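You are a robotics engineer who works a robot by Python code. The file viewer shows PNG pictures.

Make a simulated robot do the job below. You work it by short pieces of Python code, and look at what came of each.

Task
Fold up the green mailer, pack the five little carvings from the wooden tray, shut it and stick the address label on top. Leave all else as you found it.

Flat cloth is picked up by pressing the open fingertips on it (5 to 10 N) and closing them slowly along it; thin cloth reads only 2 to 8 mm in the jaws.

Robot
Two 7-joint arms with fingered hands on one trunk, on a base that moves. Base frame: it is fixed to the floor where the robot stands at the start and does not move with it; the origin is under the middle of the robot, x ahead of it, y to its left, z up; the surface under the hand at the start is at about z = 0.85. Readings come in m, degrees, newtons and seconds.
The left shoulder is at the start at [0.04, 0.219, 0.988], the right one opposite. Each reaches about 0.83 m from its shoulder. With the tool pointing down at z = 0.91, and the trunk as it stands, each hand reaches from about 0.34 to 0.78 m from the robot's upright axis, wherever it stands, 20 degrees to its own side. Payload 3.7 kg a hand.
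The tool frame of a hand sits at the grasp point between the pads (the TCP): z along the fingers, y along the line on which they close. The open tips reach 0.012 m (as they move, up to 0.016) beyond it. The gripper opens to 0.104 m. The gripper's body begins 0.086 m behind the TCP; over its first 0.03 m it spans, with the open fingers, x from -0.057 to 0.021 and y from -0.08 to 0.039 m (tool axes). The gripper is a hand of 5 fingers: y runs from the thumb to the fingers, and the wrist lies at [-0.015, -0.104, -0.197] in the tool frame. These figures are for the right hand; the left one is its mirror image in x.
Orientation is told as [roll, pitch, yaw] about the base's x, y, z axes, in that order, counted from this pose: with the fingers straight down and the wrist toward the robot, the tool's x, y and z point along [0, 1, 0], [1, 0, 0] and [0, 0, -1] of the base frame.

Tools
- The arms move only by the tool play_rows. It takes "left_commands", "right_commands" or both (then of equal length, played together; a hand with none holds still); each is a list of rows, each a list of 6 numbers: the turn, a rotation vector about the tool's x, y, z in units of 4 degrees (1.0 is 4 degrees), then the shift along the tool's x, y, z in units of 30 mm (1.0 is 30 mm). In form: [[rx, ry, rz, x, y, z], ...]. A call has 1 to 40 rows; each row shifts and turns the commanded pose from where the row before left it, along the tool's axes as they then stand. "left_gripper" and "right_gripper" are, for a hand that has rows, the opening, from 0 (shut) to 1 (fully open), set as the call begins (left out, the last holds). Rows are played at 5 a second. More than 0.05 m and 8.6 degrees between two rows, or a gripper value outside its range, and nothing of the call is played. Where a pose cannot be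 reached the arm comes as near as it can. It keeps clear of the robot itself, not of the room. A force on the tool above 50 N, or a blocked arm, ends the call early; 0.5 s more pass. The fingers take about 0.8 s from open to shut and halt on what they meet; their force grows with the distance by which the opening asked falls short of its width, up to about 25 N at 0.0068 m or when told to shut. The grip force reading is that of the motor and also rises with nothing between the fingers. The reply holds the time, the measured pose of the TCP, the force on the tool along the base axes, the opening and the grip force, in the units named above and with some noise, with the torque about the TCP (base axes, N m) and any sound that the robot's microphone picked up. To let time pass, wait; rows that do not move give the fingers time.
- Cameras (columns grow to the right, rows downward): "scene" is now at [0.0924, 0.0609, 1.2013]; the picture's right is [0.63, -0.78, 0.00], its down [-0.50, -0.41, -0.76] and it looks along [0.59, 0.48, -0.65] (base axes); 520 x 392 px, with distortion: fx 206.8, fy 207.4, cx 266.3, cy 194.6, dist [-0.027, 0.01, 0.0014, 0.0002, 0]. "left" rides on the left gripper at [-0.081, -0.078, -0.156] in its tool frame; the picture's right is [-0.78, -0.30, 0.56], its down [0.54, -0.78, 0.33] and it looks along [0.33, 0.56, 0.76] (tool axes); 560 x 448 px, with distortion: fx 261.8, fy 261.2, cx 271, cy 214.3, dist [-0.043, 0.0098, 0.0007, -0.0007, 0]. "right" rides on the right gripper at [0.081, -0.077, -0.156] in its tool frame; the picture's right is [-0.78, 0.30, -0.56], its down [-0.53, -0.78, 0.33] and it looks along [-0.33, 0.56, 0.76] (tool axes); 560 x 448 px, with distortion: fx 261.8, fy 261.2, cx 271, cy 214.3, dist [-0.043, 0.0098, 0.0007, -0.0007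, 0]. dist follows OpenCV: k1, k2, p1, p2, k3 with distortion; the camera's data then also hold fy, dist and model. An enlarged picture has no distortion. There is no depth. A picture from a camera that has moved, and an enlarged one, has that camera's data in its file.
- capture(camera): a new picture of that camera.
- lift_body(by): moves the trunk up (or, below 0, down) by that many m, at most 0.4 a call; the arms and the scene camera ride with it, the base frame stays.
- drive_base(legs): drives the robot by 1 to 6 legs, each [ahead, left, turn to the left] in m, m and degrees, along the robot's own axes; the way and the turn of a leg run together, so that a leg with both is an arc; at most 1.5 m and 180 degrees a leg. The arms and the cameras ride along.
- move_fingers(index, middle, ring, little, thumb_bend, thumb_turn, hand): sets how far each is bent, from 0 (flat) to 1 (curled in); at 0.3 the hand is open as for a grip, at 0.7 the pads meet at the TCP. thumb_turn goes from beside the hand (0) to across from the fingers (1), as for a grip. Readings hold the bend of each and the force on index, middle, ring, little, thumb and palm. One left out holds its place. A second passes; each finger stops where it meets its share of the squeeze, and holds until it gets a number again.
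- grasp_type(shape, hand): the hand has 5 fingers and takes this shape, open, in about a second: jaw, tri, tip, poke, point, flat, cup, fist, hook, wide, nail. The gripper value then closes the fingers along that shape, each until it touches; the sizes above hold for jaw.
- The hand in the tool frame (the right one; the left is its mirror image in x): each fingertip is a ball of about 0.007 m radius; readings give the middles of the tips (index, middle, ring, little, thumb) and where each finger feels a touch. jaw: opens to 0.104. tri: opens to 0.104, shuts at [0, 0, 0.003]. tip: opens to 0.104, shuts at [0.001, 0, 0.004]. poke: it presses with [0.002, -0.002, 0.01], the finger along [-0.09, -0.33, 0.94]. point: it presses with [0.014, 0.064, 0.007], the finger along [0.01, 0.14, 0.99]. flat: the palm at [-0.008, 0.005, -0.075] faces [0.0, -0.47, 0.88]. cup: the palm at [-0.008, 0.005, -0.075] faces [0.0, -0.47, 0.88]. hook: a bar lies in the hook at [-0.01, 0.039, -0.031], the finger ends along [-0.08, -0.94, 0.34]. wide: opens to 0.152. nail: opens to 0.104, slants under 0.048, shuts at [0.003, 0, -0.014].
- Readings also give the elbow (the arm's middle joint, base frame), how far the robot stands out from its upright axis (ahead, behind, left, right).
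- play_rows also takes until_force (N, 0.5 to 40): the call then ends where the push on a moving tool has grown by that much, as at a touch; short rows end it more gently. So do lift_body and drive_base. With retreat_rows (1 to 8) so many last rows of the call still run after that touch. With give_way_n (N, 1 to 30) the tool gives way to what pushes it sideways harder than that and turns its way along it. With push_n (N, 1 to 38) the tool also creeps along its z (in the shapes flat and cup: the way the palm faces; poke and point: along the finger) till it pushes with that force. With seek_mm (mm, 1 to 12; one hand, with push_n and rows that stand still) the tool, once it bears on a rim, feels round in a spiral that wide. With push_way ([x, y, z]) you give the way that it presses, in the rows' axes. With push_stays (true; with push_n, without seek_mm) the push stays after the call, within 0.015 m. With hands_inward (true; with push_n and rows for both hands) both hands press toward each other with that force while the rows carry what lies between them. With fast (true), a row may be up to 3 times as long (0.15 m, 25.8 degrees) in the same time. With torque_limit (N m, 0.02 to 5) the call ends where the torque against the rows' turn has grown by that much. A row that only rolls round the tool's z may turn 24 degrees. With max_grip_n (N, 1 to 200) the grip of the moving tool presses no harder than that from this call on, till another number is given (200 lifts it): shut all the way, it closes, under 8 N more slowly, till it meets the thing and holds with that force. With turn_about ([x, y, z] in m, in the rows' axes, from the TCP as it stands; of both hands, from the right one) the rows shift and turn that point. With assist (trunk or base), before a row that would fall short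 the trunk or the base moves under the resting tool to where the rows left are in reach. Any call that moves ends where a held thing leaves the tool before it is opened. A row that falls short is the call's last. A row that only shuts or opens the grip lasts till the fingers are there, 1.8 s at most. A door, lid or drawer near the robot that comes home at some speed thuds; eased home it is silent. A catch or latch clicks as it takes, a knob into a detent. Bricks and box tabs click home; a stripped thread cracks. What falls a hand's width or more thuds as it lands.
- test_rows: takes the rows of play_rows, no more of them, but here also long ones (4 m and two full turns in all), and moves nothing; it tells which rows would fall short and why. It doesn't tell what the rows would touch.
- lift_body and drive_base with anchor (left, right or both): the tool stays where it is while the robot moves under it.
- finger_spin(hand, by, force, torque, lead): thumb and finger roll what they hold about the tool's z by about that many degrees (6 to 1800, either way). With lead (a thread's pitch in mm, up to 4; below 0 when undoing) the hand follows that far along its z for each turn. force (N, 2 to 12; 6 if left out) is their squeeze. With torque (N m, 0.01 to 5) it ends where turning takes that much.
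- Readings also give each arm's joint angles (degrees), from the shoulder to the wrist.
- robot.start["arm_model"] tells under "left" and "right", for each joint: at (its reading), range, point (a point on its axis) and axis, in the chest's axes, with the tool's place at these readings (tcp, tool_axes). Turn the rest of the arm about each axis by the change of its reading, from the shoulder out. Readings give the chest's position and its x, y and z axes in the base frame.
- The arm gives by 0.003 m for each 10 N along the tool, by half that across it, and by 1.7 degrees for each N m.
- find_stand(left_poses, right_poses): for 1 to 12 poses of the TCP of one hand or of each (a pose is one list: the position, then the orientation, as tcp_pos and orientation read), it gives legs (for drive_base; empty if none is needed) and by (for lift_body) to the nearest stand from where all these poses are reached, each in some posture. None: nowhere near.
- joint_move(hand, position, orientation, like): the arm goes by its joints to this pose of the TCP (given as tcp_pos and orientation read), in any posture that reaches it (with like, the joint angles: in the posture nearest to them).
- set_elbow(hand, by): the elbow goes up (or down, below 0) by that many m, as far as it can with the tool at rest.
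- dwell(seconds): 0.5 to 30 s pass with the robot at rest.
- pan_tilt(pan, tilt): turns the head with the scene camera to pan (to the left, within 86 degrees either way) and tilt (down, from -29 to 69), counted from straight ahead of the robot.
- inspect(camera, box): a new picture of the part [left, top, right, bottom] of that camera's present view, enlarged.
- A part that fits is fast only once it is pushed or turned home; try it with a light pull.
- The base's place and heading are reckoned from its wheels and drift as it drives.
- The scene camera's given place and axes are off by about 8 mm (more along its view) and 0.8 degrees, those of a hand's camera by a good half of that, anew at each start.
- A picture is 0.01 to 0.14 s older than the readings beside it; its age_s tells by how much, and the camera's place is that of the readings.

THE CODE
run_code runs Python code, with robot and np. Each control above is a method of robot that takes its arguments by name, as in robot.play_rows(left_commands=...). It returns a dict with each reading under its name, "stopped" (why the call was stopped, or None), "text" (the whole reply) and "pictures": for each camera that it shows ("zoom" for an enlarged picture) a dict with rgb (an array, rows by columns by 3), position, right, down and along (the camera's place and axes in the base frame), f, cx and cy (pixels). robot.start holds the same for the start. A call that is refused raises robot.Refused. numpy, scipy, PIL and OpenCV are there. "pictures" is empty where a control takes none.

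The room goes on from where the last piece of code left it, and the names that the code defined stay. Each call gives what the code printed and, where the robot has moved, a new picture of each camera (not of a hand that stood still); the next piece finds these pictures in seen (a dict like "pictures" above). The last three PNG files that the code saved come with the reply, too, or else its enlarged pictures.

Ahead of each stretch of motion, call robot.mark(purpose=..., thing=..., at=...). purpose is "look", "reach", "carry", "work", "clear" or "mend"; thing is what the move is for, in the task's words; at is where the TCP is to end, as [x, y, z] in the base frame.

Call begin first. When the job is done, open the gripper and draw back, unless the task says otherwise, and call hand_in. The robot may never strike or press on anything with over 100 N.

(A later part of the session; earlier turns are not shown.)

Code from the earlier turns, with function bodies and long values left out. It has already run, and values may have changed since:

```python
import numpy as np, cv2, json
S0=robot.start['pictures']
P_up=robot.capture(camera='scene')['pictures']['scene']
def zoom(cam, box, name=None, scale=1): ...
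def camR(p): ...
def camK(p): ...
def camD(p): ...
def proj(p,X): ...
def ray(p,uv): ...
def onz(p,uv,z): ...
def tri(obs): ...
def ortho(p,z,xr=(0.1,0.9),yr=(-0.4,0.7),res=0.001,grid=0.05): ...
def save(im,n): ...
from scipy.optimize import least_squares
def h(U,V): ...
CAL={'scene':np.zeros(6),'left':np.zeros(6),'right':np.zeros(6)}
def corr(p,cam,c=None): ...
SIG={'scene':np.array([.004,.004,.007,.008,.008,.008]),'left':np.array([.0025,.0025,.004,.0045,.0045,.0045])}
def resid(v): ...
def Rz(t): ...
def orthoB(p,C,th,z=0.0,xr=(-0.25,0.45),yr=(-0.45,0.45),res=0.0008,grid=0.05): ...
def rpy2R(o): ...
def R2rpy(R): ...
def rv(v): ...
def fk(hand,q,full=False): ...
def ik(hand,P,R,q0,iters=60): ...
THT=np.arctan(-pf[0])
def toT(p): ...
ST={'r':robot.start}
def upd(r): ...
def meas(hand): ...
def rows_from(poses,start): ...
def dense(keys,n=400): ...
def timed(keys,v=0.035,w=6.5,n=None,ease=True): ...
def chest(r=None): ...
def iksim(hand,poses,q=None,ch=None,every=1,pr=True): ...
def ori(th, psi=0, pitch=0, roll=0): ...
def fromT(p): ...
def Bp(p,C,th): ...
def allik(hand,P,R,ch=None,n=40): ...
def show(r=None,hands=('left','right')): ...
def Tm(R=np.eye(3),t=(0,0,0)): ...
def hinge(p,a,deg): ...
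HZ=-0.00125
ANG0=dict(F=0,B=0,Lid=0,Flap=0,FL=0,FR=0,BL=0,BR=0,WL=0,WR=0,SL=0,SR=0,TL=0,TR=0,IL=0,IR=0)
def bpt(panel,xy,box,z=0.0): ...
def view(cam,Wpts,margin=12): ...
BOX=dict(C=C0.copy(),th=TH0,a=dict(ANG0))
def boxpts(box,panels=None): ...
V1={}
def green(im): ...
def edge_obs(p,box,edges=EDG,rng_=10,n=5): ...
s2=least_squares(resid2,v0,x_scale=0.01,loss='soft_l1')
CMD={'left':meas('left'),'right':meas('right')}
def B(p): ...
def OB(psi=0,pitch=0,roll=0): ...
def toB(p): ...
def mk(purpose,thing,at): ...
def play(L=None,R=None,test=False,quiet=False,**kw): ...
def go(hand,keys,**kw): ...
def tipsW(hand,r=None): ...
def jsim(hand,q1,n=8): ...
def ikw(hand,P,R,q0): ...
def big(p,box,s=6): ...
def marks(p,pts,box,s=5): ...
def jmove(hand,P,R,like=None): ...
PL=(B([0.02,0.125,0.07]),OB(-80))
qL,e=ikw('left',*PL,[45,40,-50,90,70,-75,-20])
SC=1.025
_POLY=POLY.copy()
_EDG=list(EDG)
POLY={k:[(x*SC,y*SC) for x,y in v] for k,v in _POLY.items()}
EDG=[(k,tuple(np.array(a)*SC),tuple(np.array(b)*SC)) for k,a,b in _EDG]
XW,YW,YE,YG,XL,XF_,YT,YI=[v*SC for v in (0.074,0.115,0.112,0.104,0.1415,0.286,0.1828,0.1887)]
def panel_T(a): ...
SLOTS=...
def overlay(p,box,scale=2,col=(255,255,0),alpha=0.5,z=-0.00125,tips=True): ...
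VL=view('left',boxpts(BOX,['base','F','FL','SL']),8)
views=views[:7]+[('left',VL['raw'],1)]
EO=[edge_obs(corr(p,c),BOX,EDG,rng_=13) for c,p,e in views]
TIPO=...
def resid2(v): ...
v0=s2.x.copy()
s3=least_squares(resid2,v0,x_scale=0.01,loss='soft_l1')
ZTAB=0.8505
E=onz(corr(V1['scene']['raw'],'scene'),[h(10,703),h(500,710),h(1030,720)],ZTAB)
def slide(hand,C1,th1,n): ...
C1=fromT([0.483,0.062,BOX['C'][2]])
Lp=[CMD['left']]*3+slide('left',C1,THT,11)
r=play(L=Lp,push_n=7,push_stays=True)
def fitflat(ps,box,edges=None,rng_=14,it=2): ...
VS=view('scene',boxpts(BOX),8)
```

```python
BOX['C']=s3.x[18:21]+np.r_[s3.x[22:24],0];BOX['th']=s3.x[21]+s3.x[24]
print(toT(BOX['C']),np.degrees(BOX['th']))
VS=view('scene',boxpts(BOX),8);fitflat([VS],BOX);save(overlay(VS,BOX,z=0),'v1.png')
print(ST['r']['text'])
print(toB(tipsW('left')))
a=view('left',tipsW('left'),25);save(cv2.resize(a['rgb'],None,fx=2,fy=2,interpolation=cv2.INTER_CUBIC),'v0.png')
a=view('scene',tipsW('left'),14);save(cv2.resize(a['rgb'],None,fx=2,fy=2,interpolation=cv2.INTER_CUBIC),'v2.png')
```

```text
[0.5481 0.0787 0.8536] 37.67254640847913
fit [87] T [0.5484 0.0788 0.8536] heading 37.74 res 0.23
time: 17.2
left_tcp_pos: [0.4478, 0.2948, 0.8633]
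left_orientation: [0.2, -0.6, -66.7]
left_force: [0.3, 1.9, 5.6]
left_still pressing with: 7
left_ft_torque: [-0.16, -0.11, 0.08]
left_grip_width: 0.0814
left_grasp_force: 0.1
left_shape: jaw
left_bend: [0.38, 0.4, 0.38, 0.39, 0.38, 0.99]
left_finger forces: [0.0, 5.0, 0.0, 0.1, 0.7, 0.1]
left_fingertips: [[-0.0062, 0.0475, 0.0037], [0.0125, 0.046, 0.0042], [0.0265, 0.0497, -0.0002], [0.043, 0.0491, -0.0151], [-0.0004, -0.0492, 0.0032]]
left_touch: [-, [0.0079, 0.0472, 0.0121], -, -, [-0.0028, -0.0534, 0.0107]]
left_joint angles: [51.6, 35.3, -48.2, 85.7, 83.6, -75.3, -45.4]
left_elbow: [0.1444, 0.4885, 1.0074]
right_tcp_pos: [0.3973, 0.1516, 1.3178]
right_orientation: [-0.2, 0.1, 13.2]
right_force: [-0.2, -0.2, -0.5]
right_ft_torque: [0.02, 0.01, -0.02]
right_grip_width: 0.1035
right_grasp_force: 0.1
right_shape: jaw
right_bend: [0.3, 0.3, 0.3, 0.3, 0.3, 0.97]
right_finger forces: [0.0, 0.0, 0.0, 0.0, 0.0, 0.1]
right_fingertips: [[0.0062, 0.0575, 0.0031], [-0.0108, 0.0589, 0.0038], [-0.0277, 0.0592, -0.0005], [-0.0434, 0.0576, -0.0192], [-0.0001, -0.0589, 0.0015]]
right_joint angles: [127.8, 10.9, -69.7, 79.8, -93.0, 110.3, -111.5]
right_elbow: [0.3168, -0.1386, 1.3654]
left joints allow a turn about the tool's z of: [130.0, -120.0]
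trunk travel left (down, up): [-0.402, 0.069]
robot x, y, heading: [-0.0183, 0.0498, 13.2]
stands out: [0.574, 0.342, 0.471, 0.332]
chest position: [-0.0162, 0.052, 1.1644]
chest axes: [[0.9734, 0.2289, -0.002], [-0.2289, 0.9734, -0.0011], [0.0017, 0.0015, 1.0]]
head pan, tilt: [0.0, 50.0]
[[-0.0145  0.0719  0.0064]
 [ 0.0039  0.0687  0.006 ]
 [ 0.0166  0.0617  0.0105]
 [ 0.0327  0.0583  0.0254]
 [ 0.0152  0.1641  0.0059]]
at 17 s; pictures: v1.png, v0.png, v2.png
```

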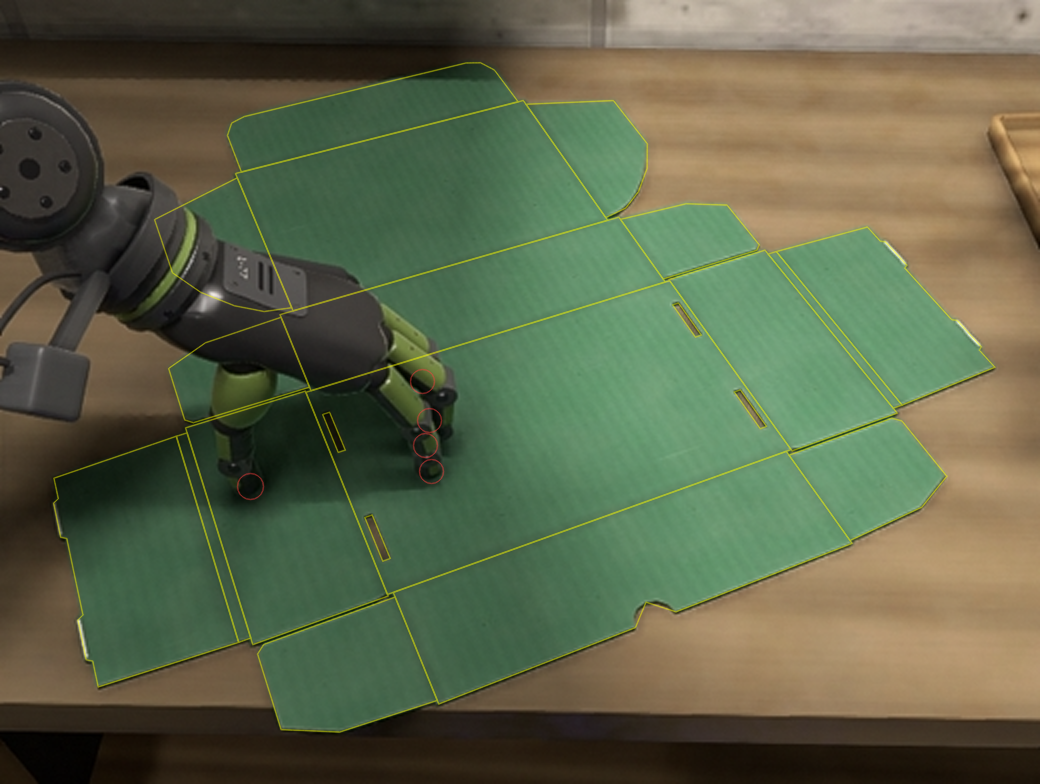

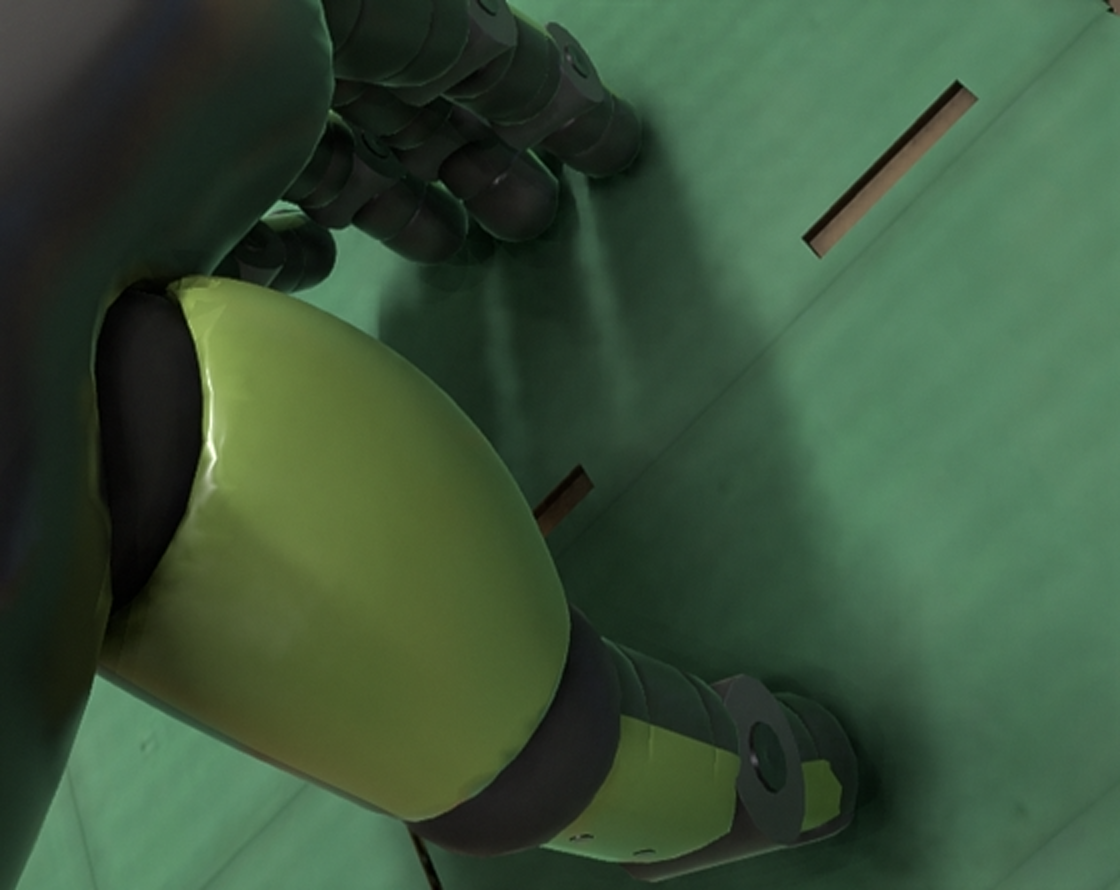

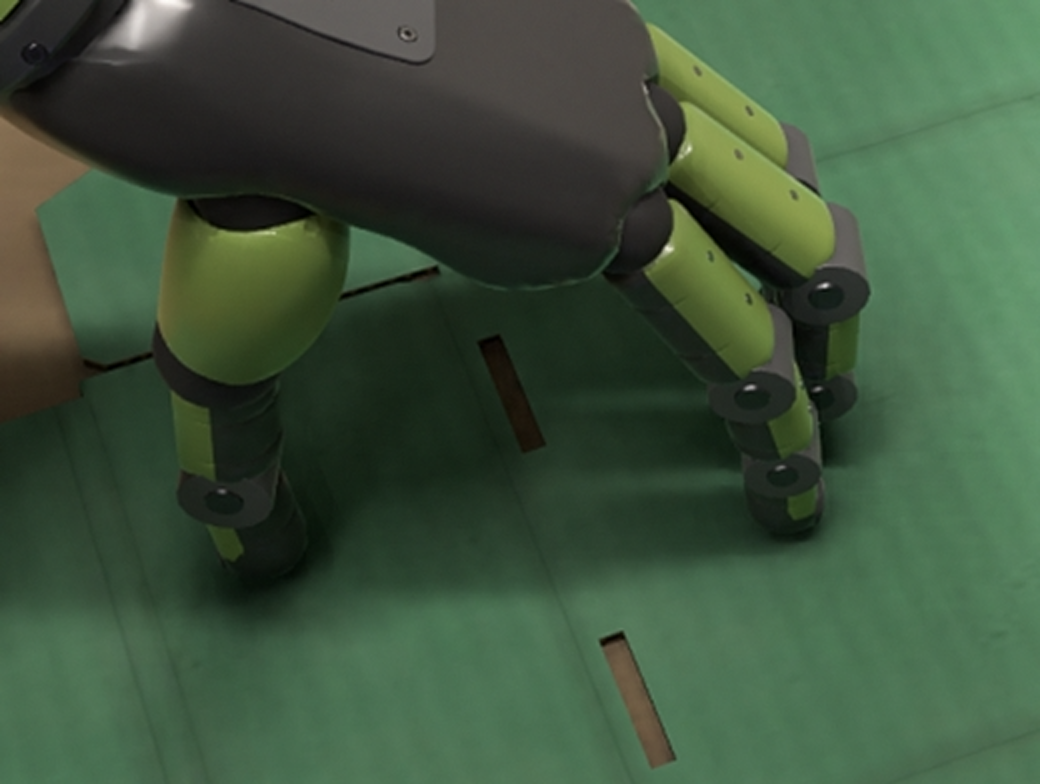

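```python
PR=(B([-0.165,-0.07,0.075]),OB(5,0))
qR,e=ikw('right',*PR,[35,40,-55,120,30,-75,40]);print(qR,e);jsim('right',qR)
mk('reach','front wall of the mailer',B([-0.15,-0.07,0.005]))
r=upd(robot.grasp_type(shape='nail',hand='right'));print(r['right_fingertips'],r['right_bend'],r['left_force'])
try:
    jmove('right',*PR,like=qR)
except robot.Refused as ex: print('refused',ex)
```

```text
[ 49.8227  41.9197 -50.9672 125.7812  47.5952 -84.0942  36.4068] 1.8230096373054966e-05
 0.00 tcp T [0.42  0.056 1.318] z-axis [-0.  0. -1.] elbow [ 0.28 -0.21  1.36]
 0.12 tcp T [0.383 0.149 1.288] z-axis [-0.34  0.51 -0.79] elbow [ 0.31 -0.23  1.32]
 0.25 tcp T [0.339 0.198 1.327] z-axis [-0.59  0.79 -0.18] elbow [ 0.32 -0.25  1.27]
 0.38 tcp T [0.351 0.193 1.393] z-axis [-0.4   0.76  0.51] elbow [ 0.33 -0.27  1.22]
 0.50 tcp T [0.428 0.149 1.419] z-axis [0.19 0.53 0.83] elbow [ 0.33 -0.29  1.17]
 0.62 tcp T [0.524 0.091 1.358] z-axis [0.8  0.29 0.53] elbow [ 0.32 -0.31  1.12]
 0.75 tcp T [0.575 0.039 1.22 ] z-axis [ 0.98  0.14 -0.15] elbow [ 0.29 -0.33  1.08]
 0.88 tcp T [ 0.541 -0.006  1.057] z-axis [ 0.63  0.06 -0.77] elbow [ 0.27 -0.35  1.04]
 1.00 tcp T [ 0.428 -0.054  0.929] z-axis [-0.  0. -1.] elbow [ 0.23 -0.37  1.01]
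[[0.0001, 0.0581, 0.0024], [-0.0086, -0.0026, -0.0424], [-0.0257, -0.0074, -0.0524], [-0.0366, -0.0092, -0.057], [-0.0001, -0.0589, 0.0015]] [0.31, 0.9, 0.93, 0.93, 0.3, 0.97] [-0.5, 2.3, 6.9]
t 24.0 stopped: None
  right tcp [0.4297, 0.0443, 0.9299] ori [0.0, 0.0, 42.8] F [0.4, 0.7, -0.3] w 0.0974 fing [0.1, 0.0, 0.0, 0.0, 0.0, 0.1] q [50.0, 42.1, -51.1, 125.9, 47.9, -83.9, 36.6]
at 24 s; pictures: scene, right
```

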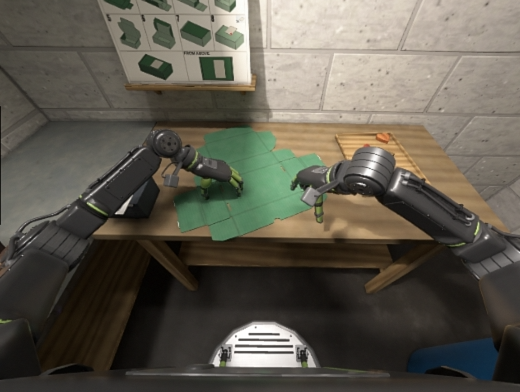

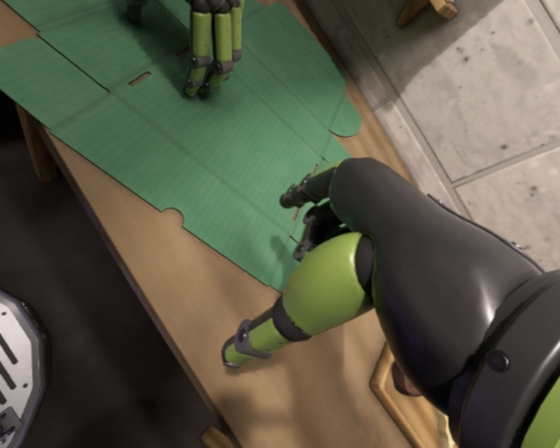

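```python
Rp=go('right',[(B([-0.145,-0.07,0.025]),OB(0,0))],v=0.015)
r=play(R=Rp,right_gripper=0.3)
print(r['right_fingertips'],r['right_bend'],r['right_grip_width'])
def snap(cam,pts,margin,name,ov=False):
    a=view(cam,pts,margin)
    save(overlay(a,BOX) if ov else cv2.resize(a['rgb'],None,fx=2,fy=2,interpolation=cv2.INTER_CUBIC),name);return a
tp=tipsW('right')[[0,4]]
a0=snap('right',tp,35,'v0.png');a1=snap('scene',tp,22,'v1.png');a2=snap('left',tp,30,'v2.png')
```

```text
right off target 0.0028 m 0.3 deg
t 27.9 stopped: None
  right tcp [0.4465, 0.0569, 0.8766] ori [-0.1, 0.0, 38.0] F [-0.3, 0.7, 0.4] w 0.0312 fing [0.0, 0.1, 0.0, 0.0, 0.0, 0.0] q [45.2, 39.0, -54.8, 120.0, 38.0, -79.6, 39.1]
  >> right joints allow a turn about the tool's z of: [50.0, -210.0]
[[0.0026, 0.0186, -0.0164], [-0.0088, -0.0037, -0.0486], [-0.0252, -0.0067, -0.0562], [-0.0357, -0.0083, -0.0633], [0.0013, -0.0257, -0.0144]] [0.72, 0.94, 0.96, 0.97, 0.44, 1.0] 0.0312
at 28 s; pictures: scene, right, v0.png, v1.png, v2.png
```

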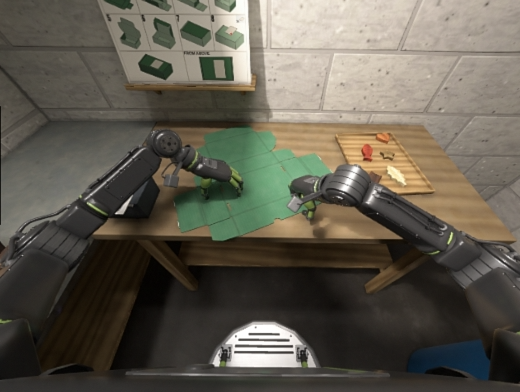

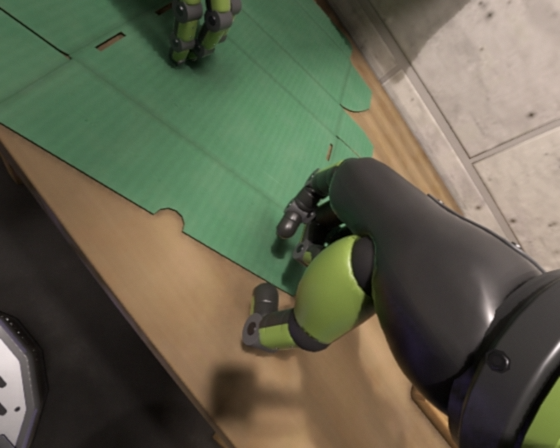

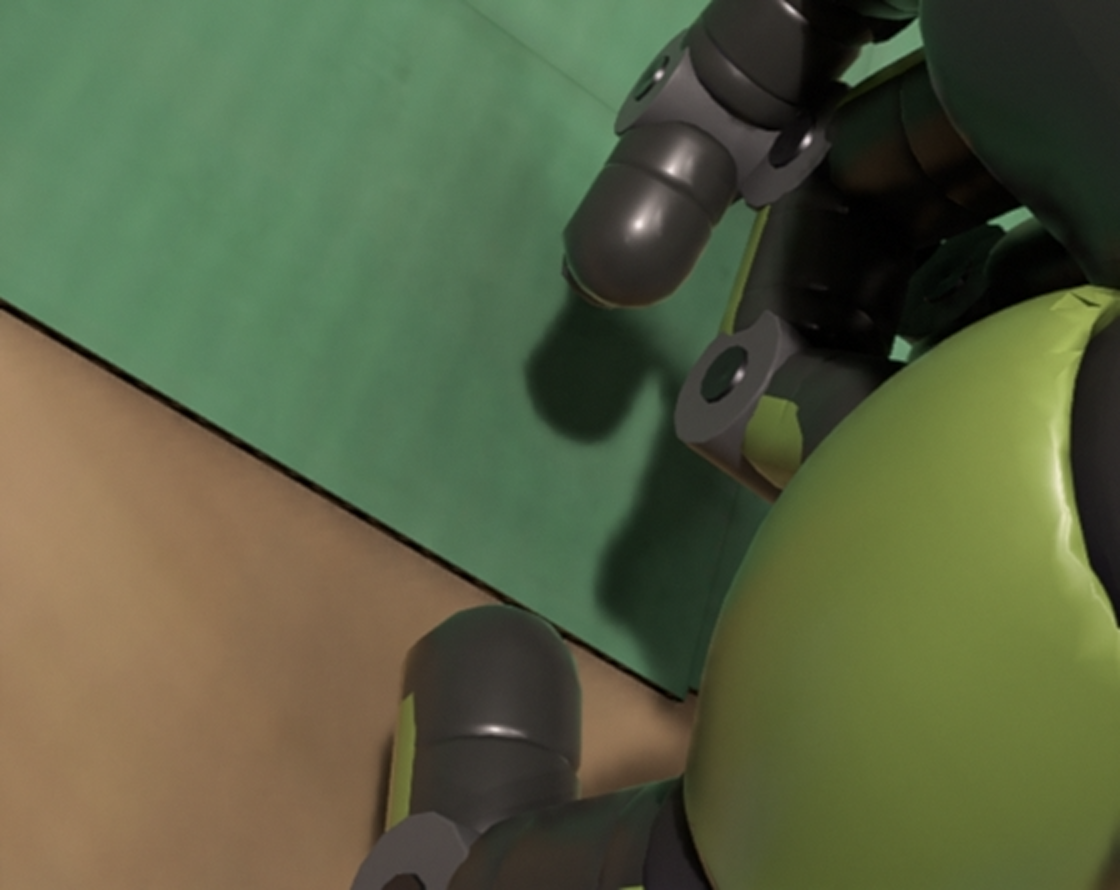

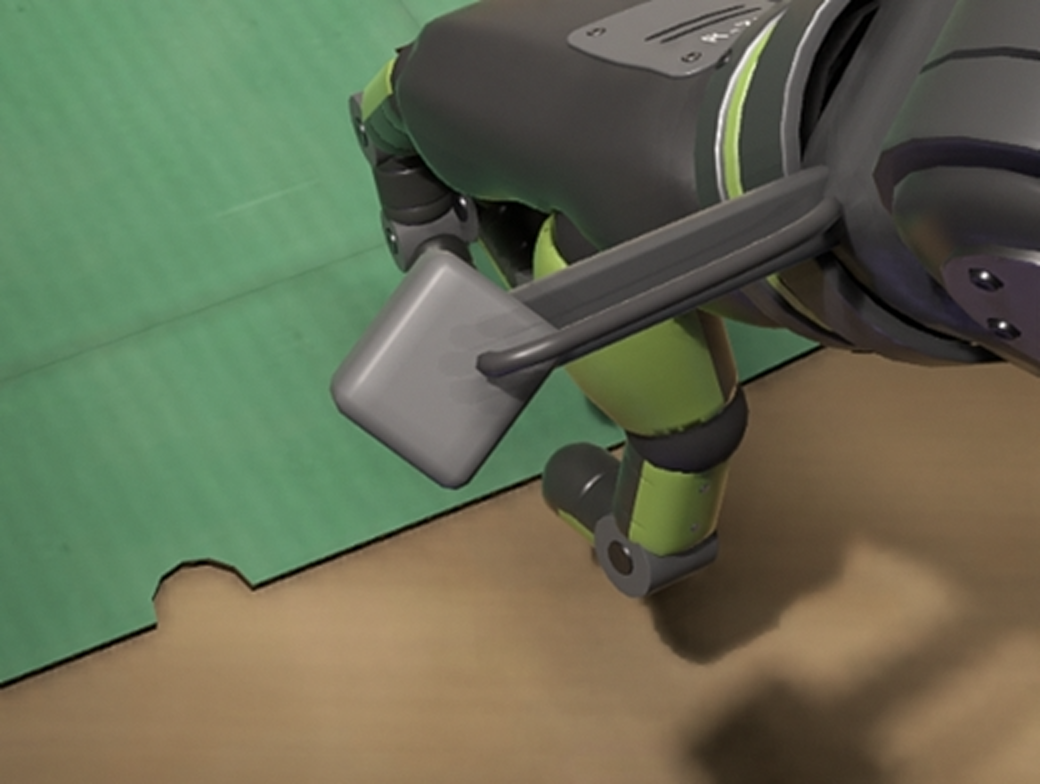

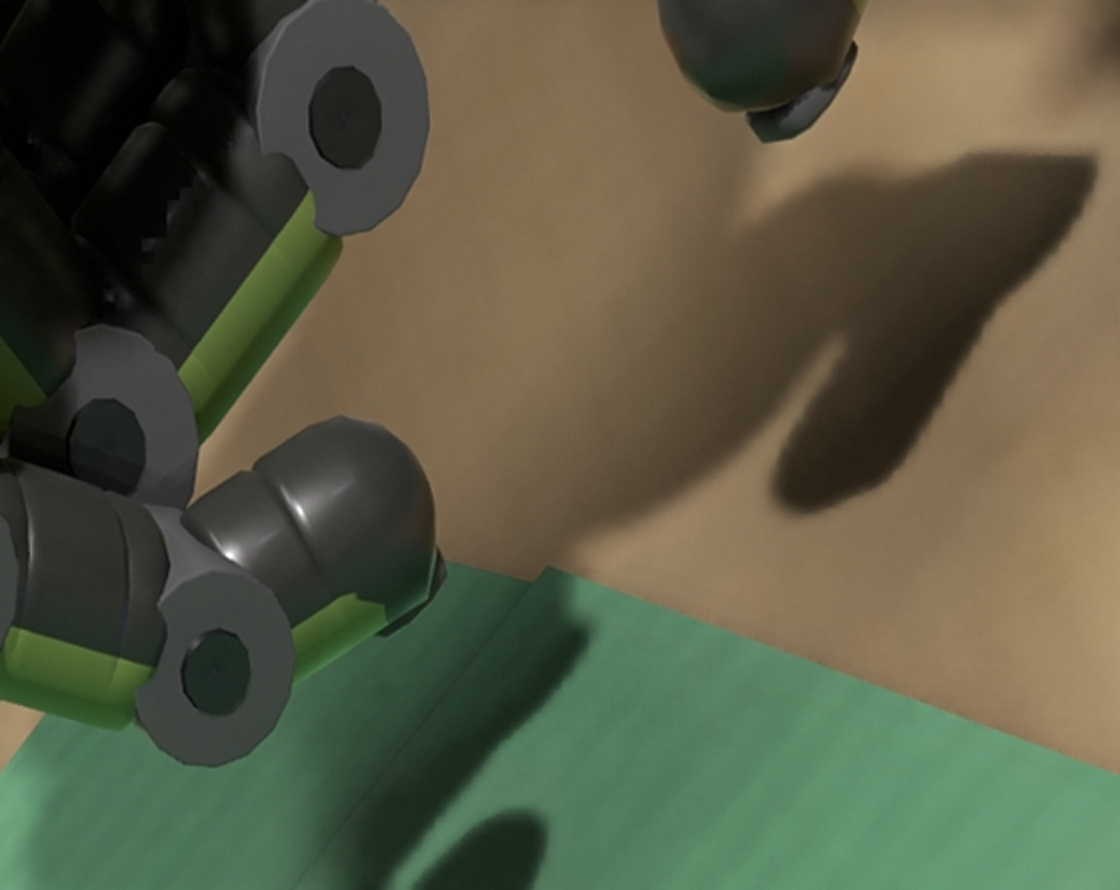

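```python
def sync(*hs):
    for hd in hs or ('left','right'): CMD[hd]=meas(hd)
def tipT(hand,i): return np.array(ST['r'][hand+'_fingertips'][i])
def at_tip(pb,R,t): return (B(pb)-R@t,R)
sync('right');TT=tipT('right',4)
mk('reach','front wall of the mailer',at_tip([-0.160,-0.07,0.005],OB(0,8),TT)[0])
Rp=go('right',[at_tip([-0.160,-0.07,0.015],OB(0,8),TT)],v=0.012,w=4,ease=False)
play(R=Rp,quiet=True)
Rp=go('right',[at_tip([-0.160,-0.07,-0.002],OB(0,8),TT)],v=0.002,ease=False)
r=play(R=Rp,until_force=2.5)
print(toB(tipsW('right'))[[0,4]],r.get('right_touch'))
tp=tipsW('right')[[0,4]]
a0=snap('right',tp,35,'v0.png');a2=snap('left',tp,30,'v2.png')
```

```text
right off target 0.0055 m 0.4 deg
t 31.5 stopped: stopped in row 9 (right hand): the force on the tool changed by as much as was asked; the commanded pose now lies on the row's line, as far along as the tool got
  right tcp [0.4518, 0.0624, 0.8452] ori [0.1, -7.7, 37.5] F [-0.4, -0.2, 2.3] w 0.0308 fing [0.0, 0.1, 0.0, 0.0, 2.2, 0.1] q [37.7, 40.3, -55.8, 119.8, 26.3, -68.4, 41.1]
  >> right joints allow a turn about the tool's z of: [80.0, -220.0]
  >> stopped in row 9 (right hand): the force on the tool changed by as much as was asked; the commanded pose now lies on the row's line, as far along as the tool got
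[[-0.1147 -0.0681  0.0074]
 [-0.1608 -0.0677  0.003 ]] [None, None, None, None, [-0.0019, -0.0263, -0.006]]
at 32 s; pictures: scene, right, v0.png, v2.png
```

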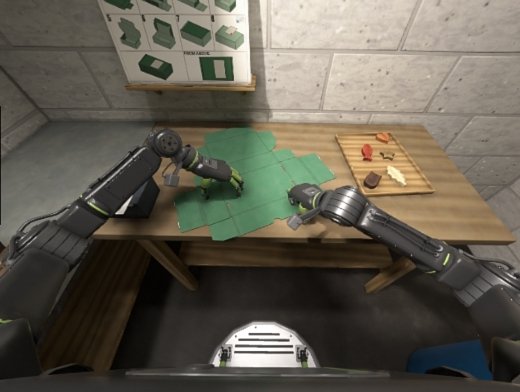

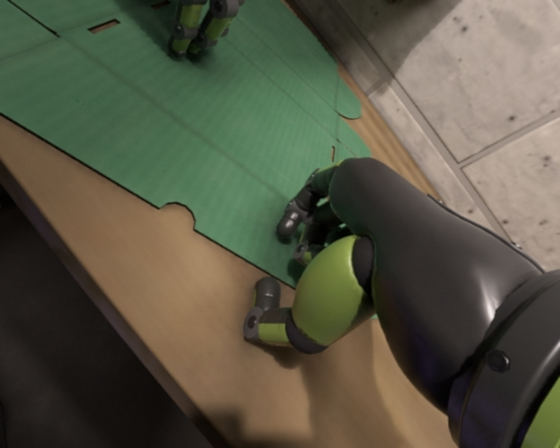

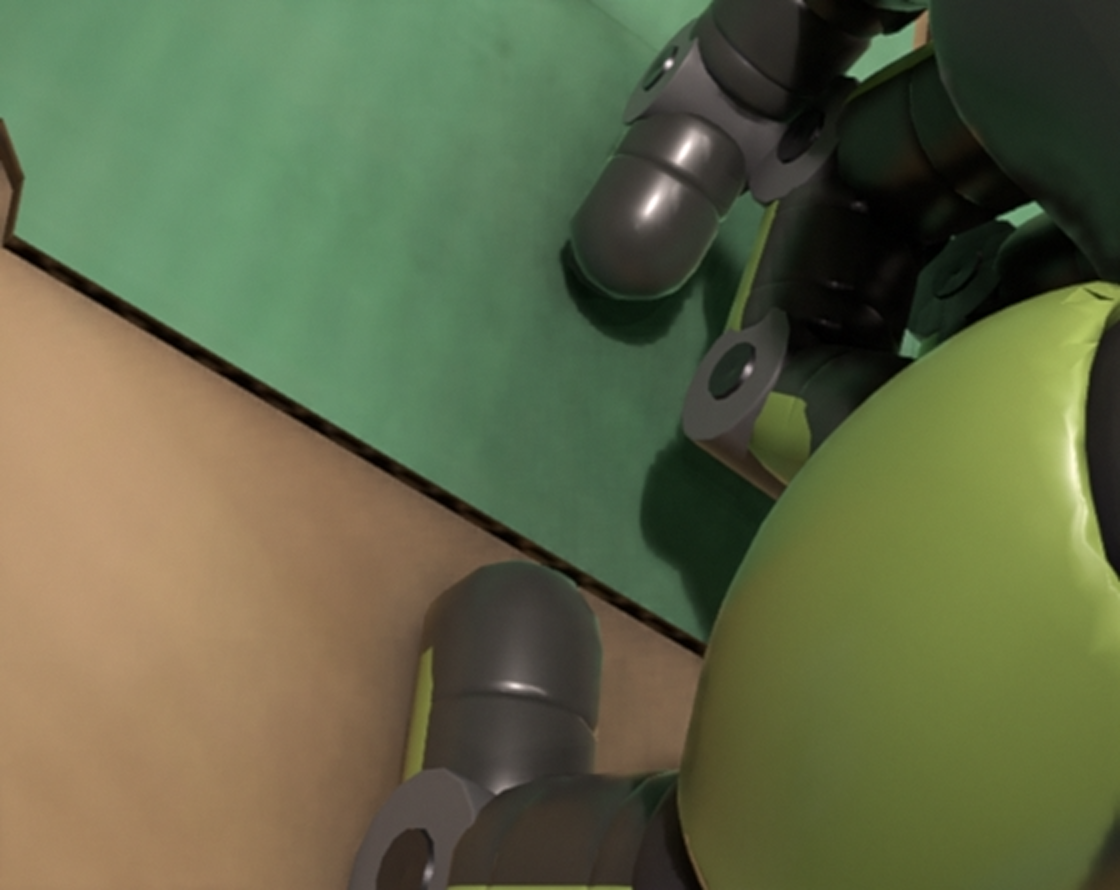

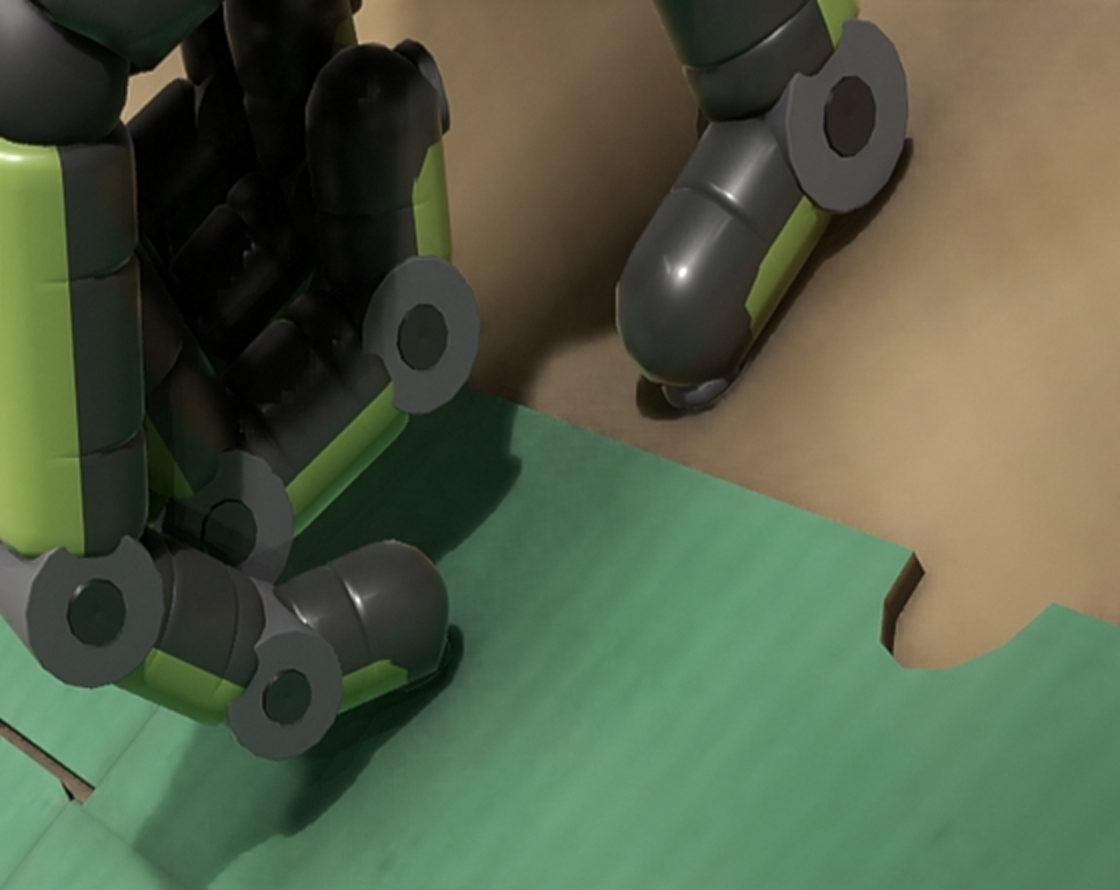

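```python
sync('right');TT=tipT('right',4)
t0=toB(tipsW('right'))[4]
Rp=[at_tip(t0+[0.002*i,0,0],OB(0,8+0.4*i),TT) for i in range(1,9)]
mk('work','front wall of the mailer',Rp[-1][0])
try:
    r=play(R=Rp,push_n=3,until_force=5)
except robot.Refused as ex:
    print(ex)
print(toB(tipsW('right'))[[0,4]],r.get('right_touch'),r['left_force'])
tp=tipsW('right')[[0,4]]
a0=snap('right',tp,35,'v0.png');a2=snap('left',tp,30,'v2.png')
```

```text
right off target 0.0051 m 0.9 deg
t 33.5 stopped: stopped in row 8 (right hand): the force on the tool changed by as much as was asked; the commanded pose now lies on the row's line, as far along as the tool got
  right tcp [0.4611, 0.0698, 0.8486] ori [0.0, -10.3, 37.5] F [-0.7, -0.1, -0.3] w 0.0313 fing [0.0, 0.0, 0.0, 0.0, 1.0, 0.0] q [37.0, 39.8, -55.4, 119.0, 23.9, -65.8, 41.3]
  >> right joints allow a turn about the tool's z of: [70.0, -220.0]
  >> stopped in row 8 (right hand): the force on the tool changed by as much as was asked; the commanded pose now lies on the row's line, as far along as the tool got
[[-0.1036 -0.0679  0.0118]
 [-0.1494 -0.0676  0.0053]] [None, None, None, None, [-0.0018, -0.0181, -0.0065]] [-0.1, 0.6, 8.8]
at 33 s; pictures: scene, right, v0.png, v2.png
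```

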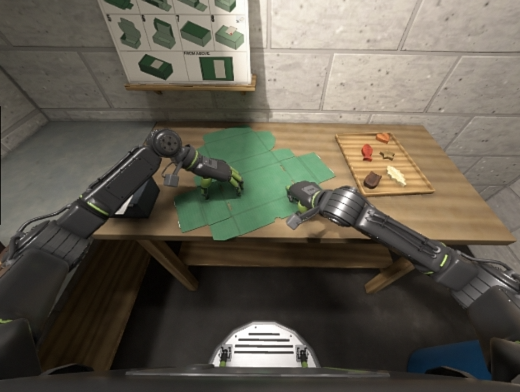

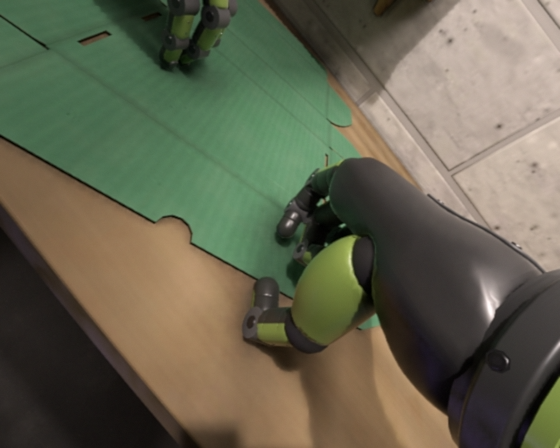

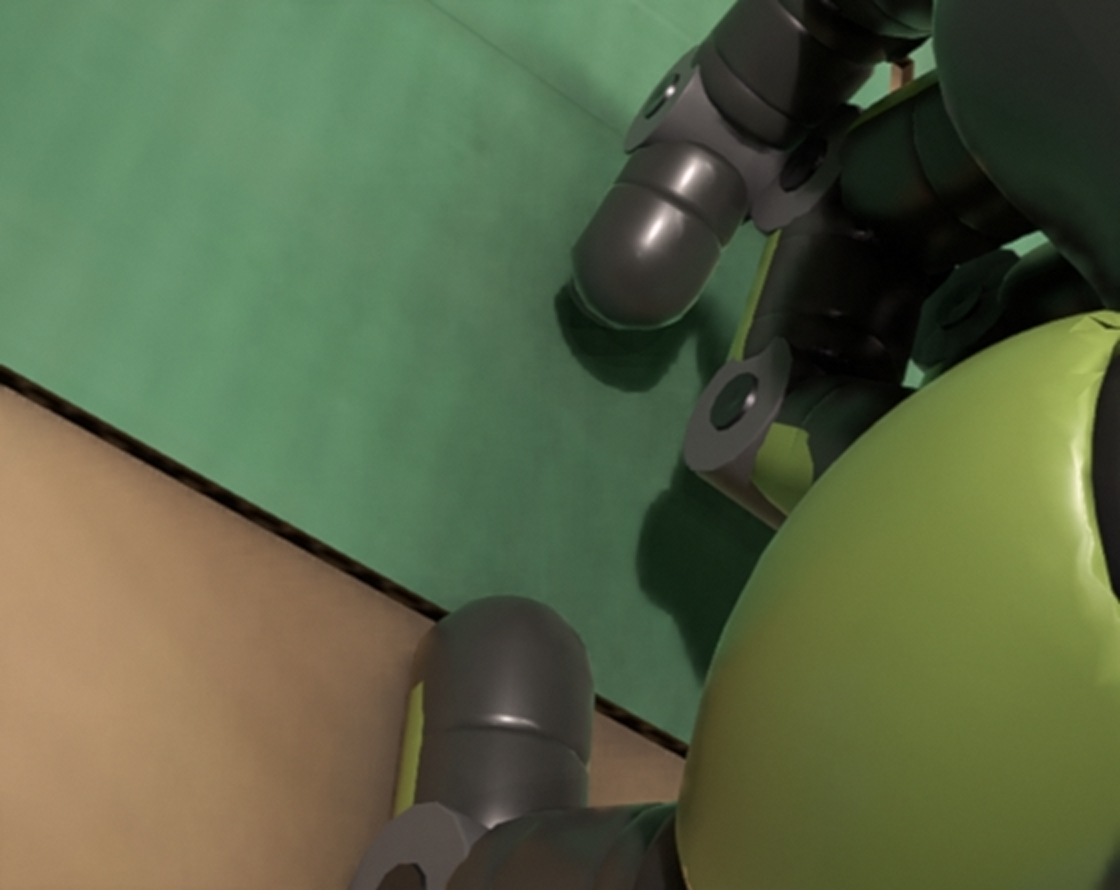

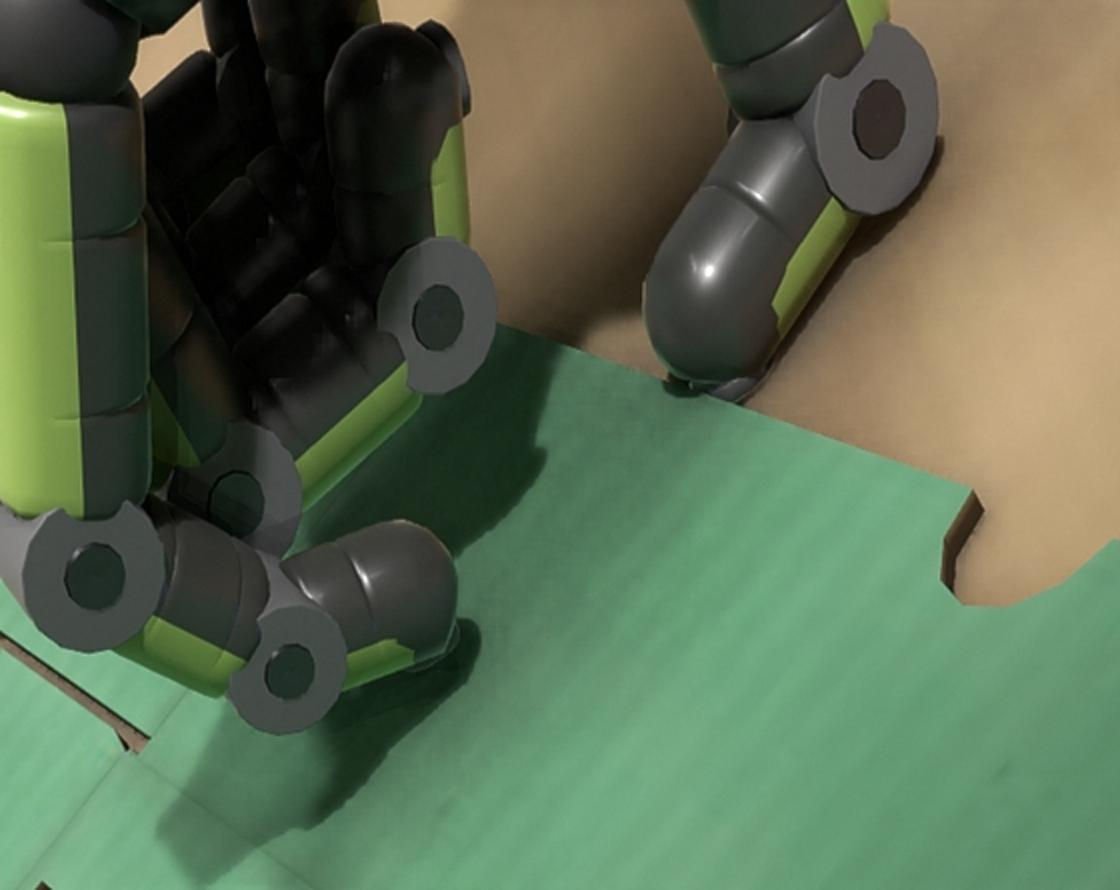

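```python
tp=tipsW('right')[[4]]
a2b=snap('left',tp,22,'v2.png')
VS=view('scene',boxpts(BOX),8);bb=dict(BOX);fitflat([VS],bb,[e for e in EDG if e[0][0]!='F'or e[0]=='Flap']);print(toB(bb['C']),np.degrees(bb['th']-BOX['th']))
a1=snap('scene',np.vstack([tp,B([-0.1445,0.02,0])]),14,'v1.png')
a0=view('right',[B([-0.1445,0.1,0]),B([-0.1445,-0.08,0]),B([-0.07,0,0])],10);save(overlay(a0,bb,z=0),'v0.png')
print(r['right_fingertips'],r['right_ft_torque'])
```

```text
fit [57] T [0.5507 0.0788 0.8536] heading 38.45 res 0.24
[ 0.002  -0.0009  0.    ] 0.7094703840113851
[[0.0018, 0.023, -0.0129], [-0.0094, -0.0034, -0.046], [-0.0255, -0.0067, -0.055], [-0.0369, -0.0085, -0.0615], [0.002, -0.0233, -0.0147]] [0.0, -0.01, 0.01]
at 33 s; pictures: v2.png, v1.png, v0.png
```

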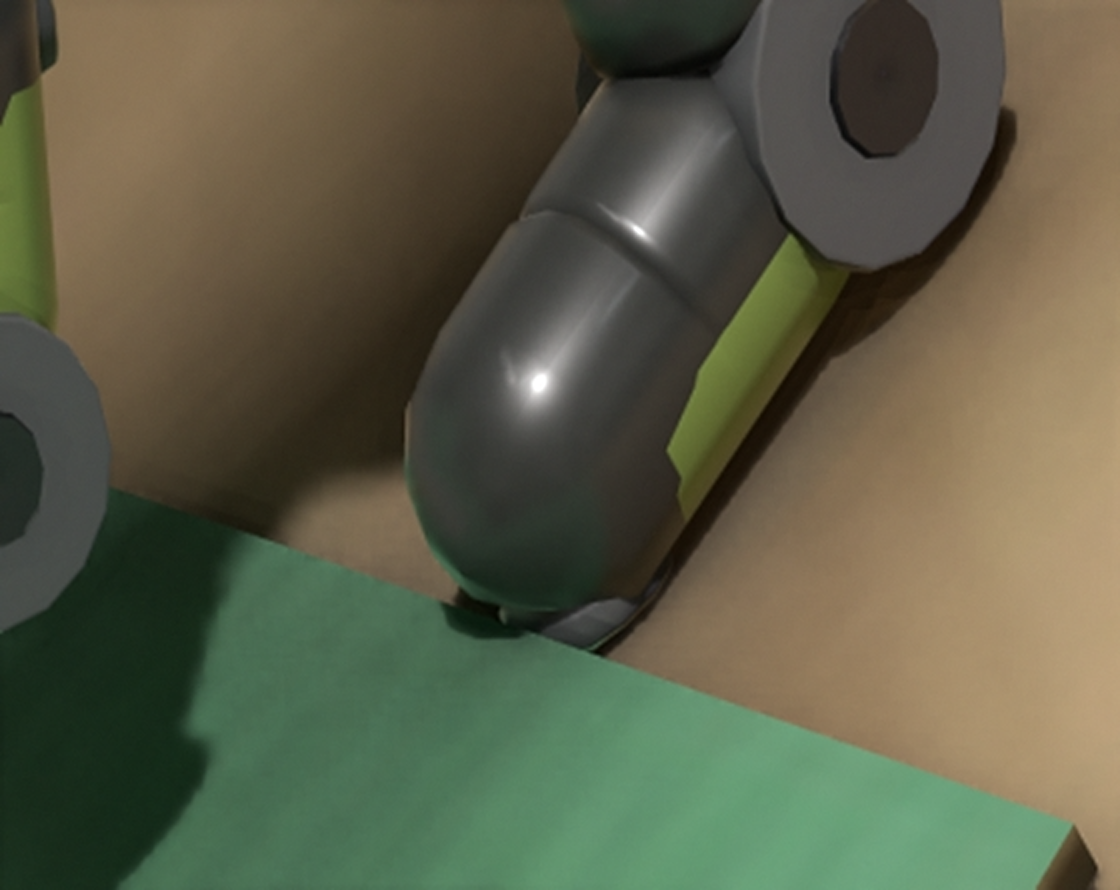

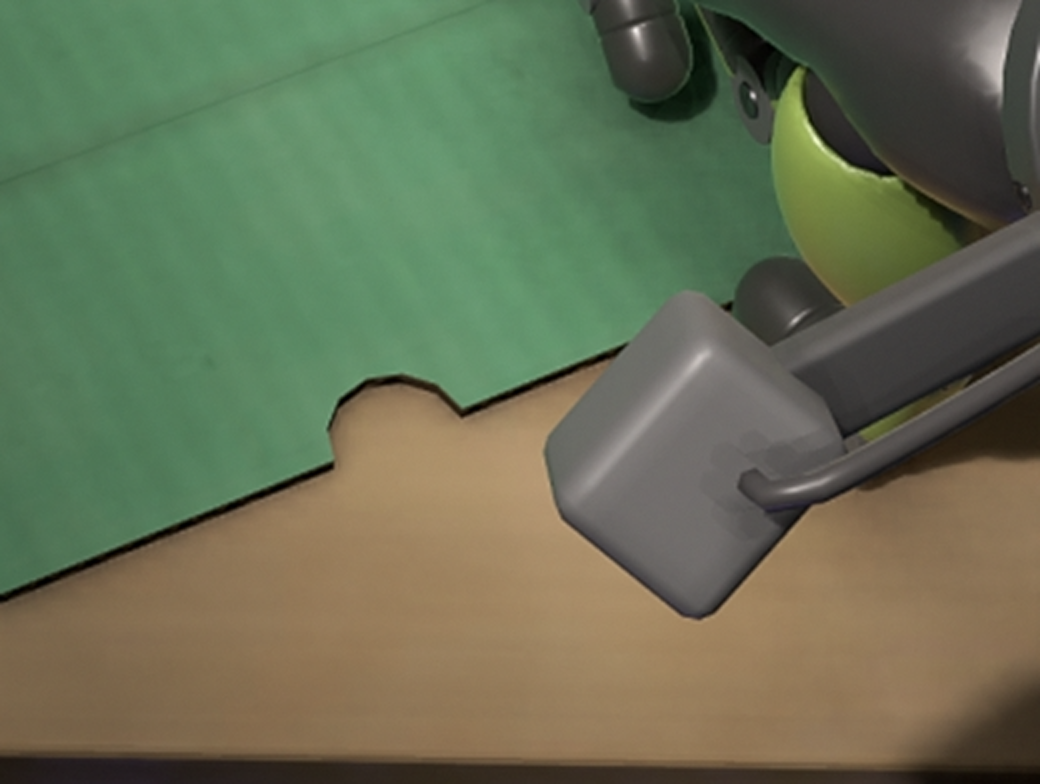

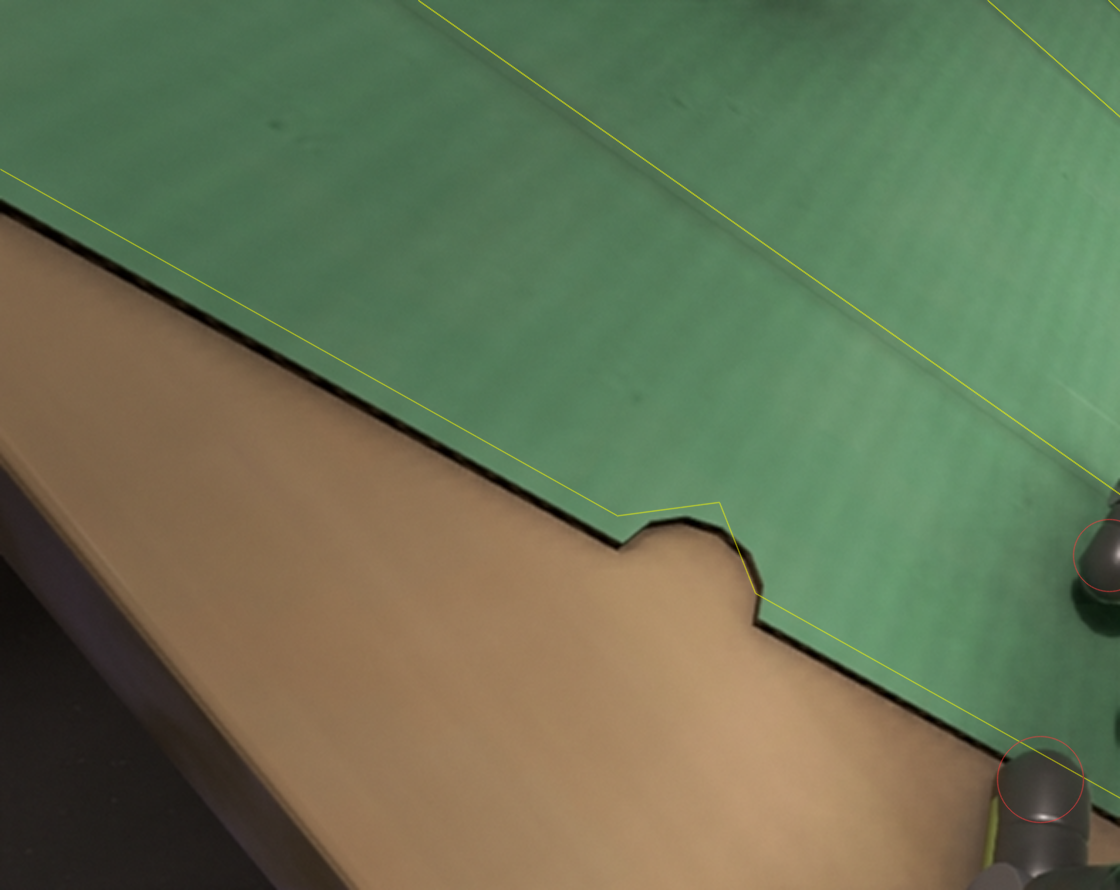

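```python
BOX['C']=bb['C'].copy();BOX['th']=bb['th'];BOX['C'][2]=0.8512
sync('right')
NT=np.array([-0.0018,-0.0181,-0.0065])
P,R=meas('right');n0=toB(P+R@NT);print('nail tip in box frame',n0)
# crease from this contact: the wall's free edge is 68.7 mm from it
hx=n0[0]+0.0687;hz=-0.00125
th0=np.degrees(np.arcsin((n0[2]-hz)/0.0687));print(hx,th0)
def arcF(deg,rad,y): return np.array([hx-rad*np.cos(np.radians(deg)),y,hz+rad*np.sin(np.radians(deg))])
Rp=[at_tip(arcF(a,rad,n0[1]),OB(0,10.3),NT) for a,rad in [(th0,0.0675),(th0+0.5,0.0665),(th0+2,0.0662),(th0+5,0.0662),(th0+9,0.0662),(th0+13,0.0662),(th0+17,0.0662),(th0+20,0.0662)]]
mk('work','front wall of the mailer',Rp[-1][0])
r=play(R=Rp)
P,R=meas('right');print(toB(P+R@NT),r.get('right_touch'),r['left_force'])
tp=tipsW('right')[[0,4]]
a0=snap('right',tp,35,'v0.png');a2=snap('left',tp,30,'v2.png')
```

```text
nail tip in box frame [-0.1458 -0.0686  0.0006]
-0.0770717939259589 1.5088236760319862
  right off target 0.0021 m 0.1 deg
t 35.6 stopped: None
  right tcp [0.4676, 0.0728, 0.8705] ori [0.1, -10.4, 38.4] F [-0.2, 0.5, -0.5] w 0.0309 fing [0.0, 0.1, 0.0, 0.0, 0.1, 0.0] q [40.2, 39.3, -54.4, 119.4, 27.8, -68.3, 39.8]
  >> right joints allow a turn about the tool's z of: [80.0, -210.0]
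[-0.1388 -0.0706  0.0224] None [1.7, 0.4, 6.8]
at 36 s; pictures: scene, right, v0.png, v2.png
```

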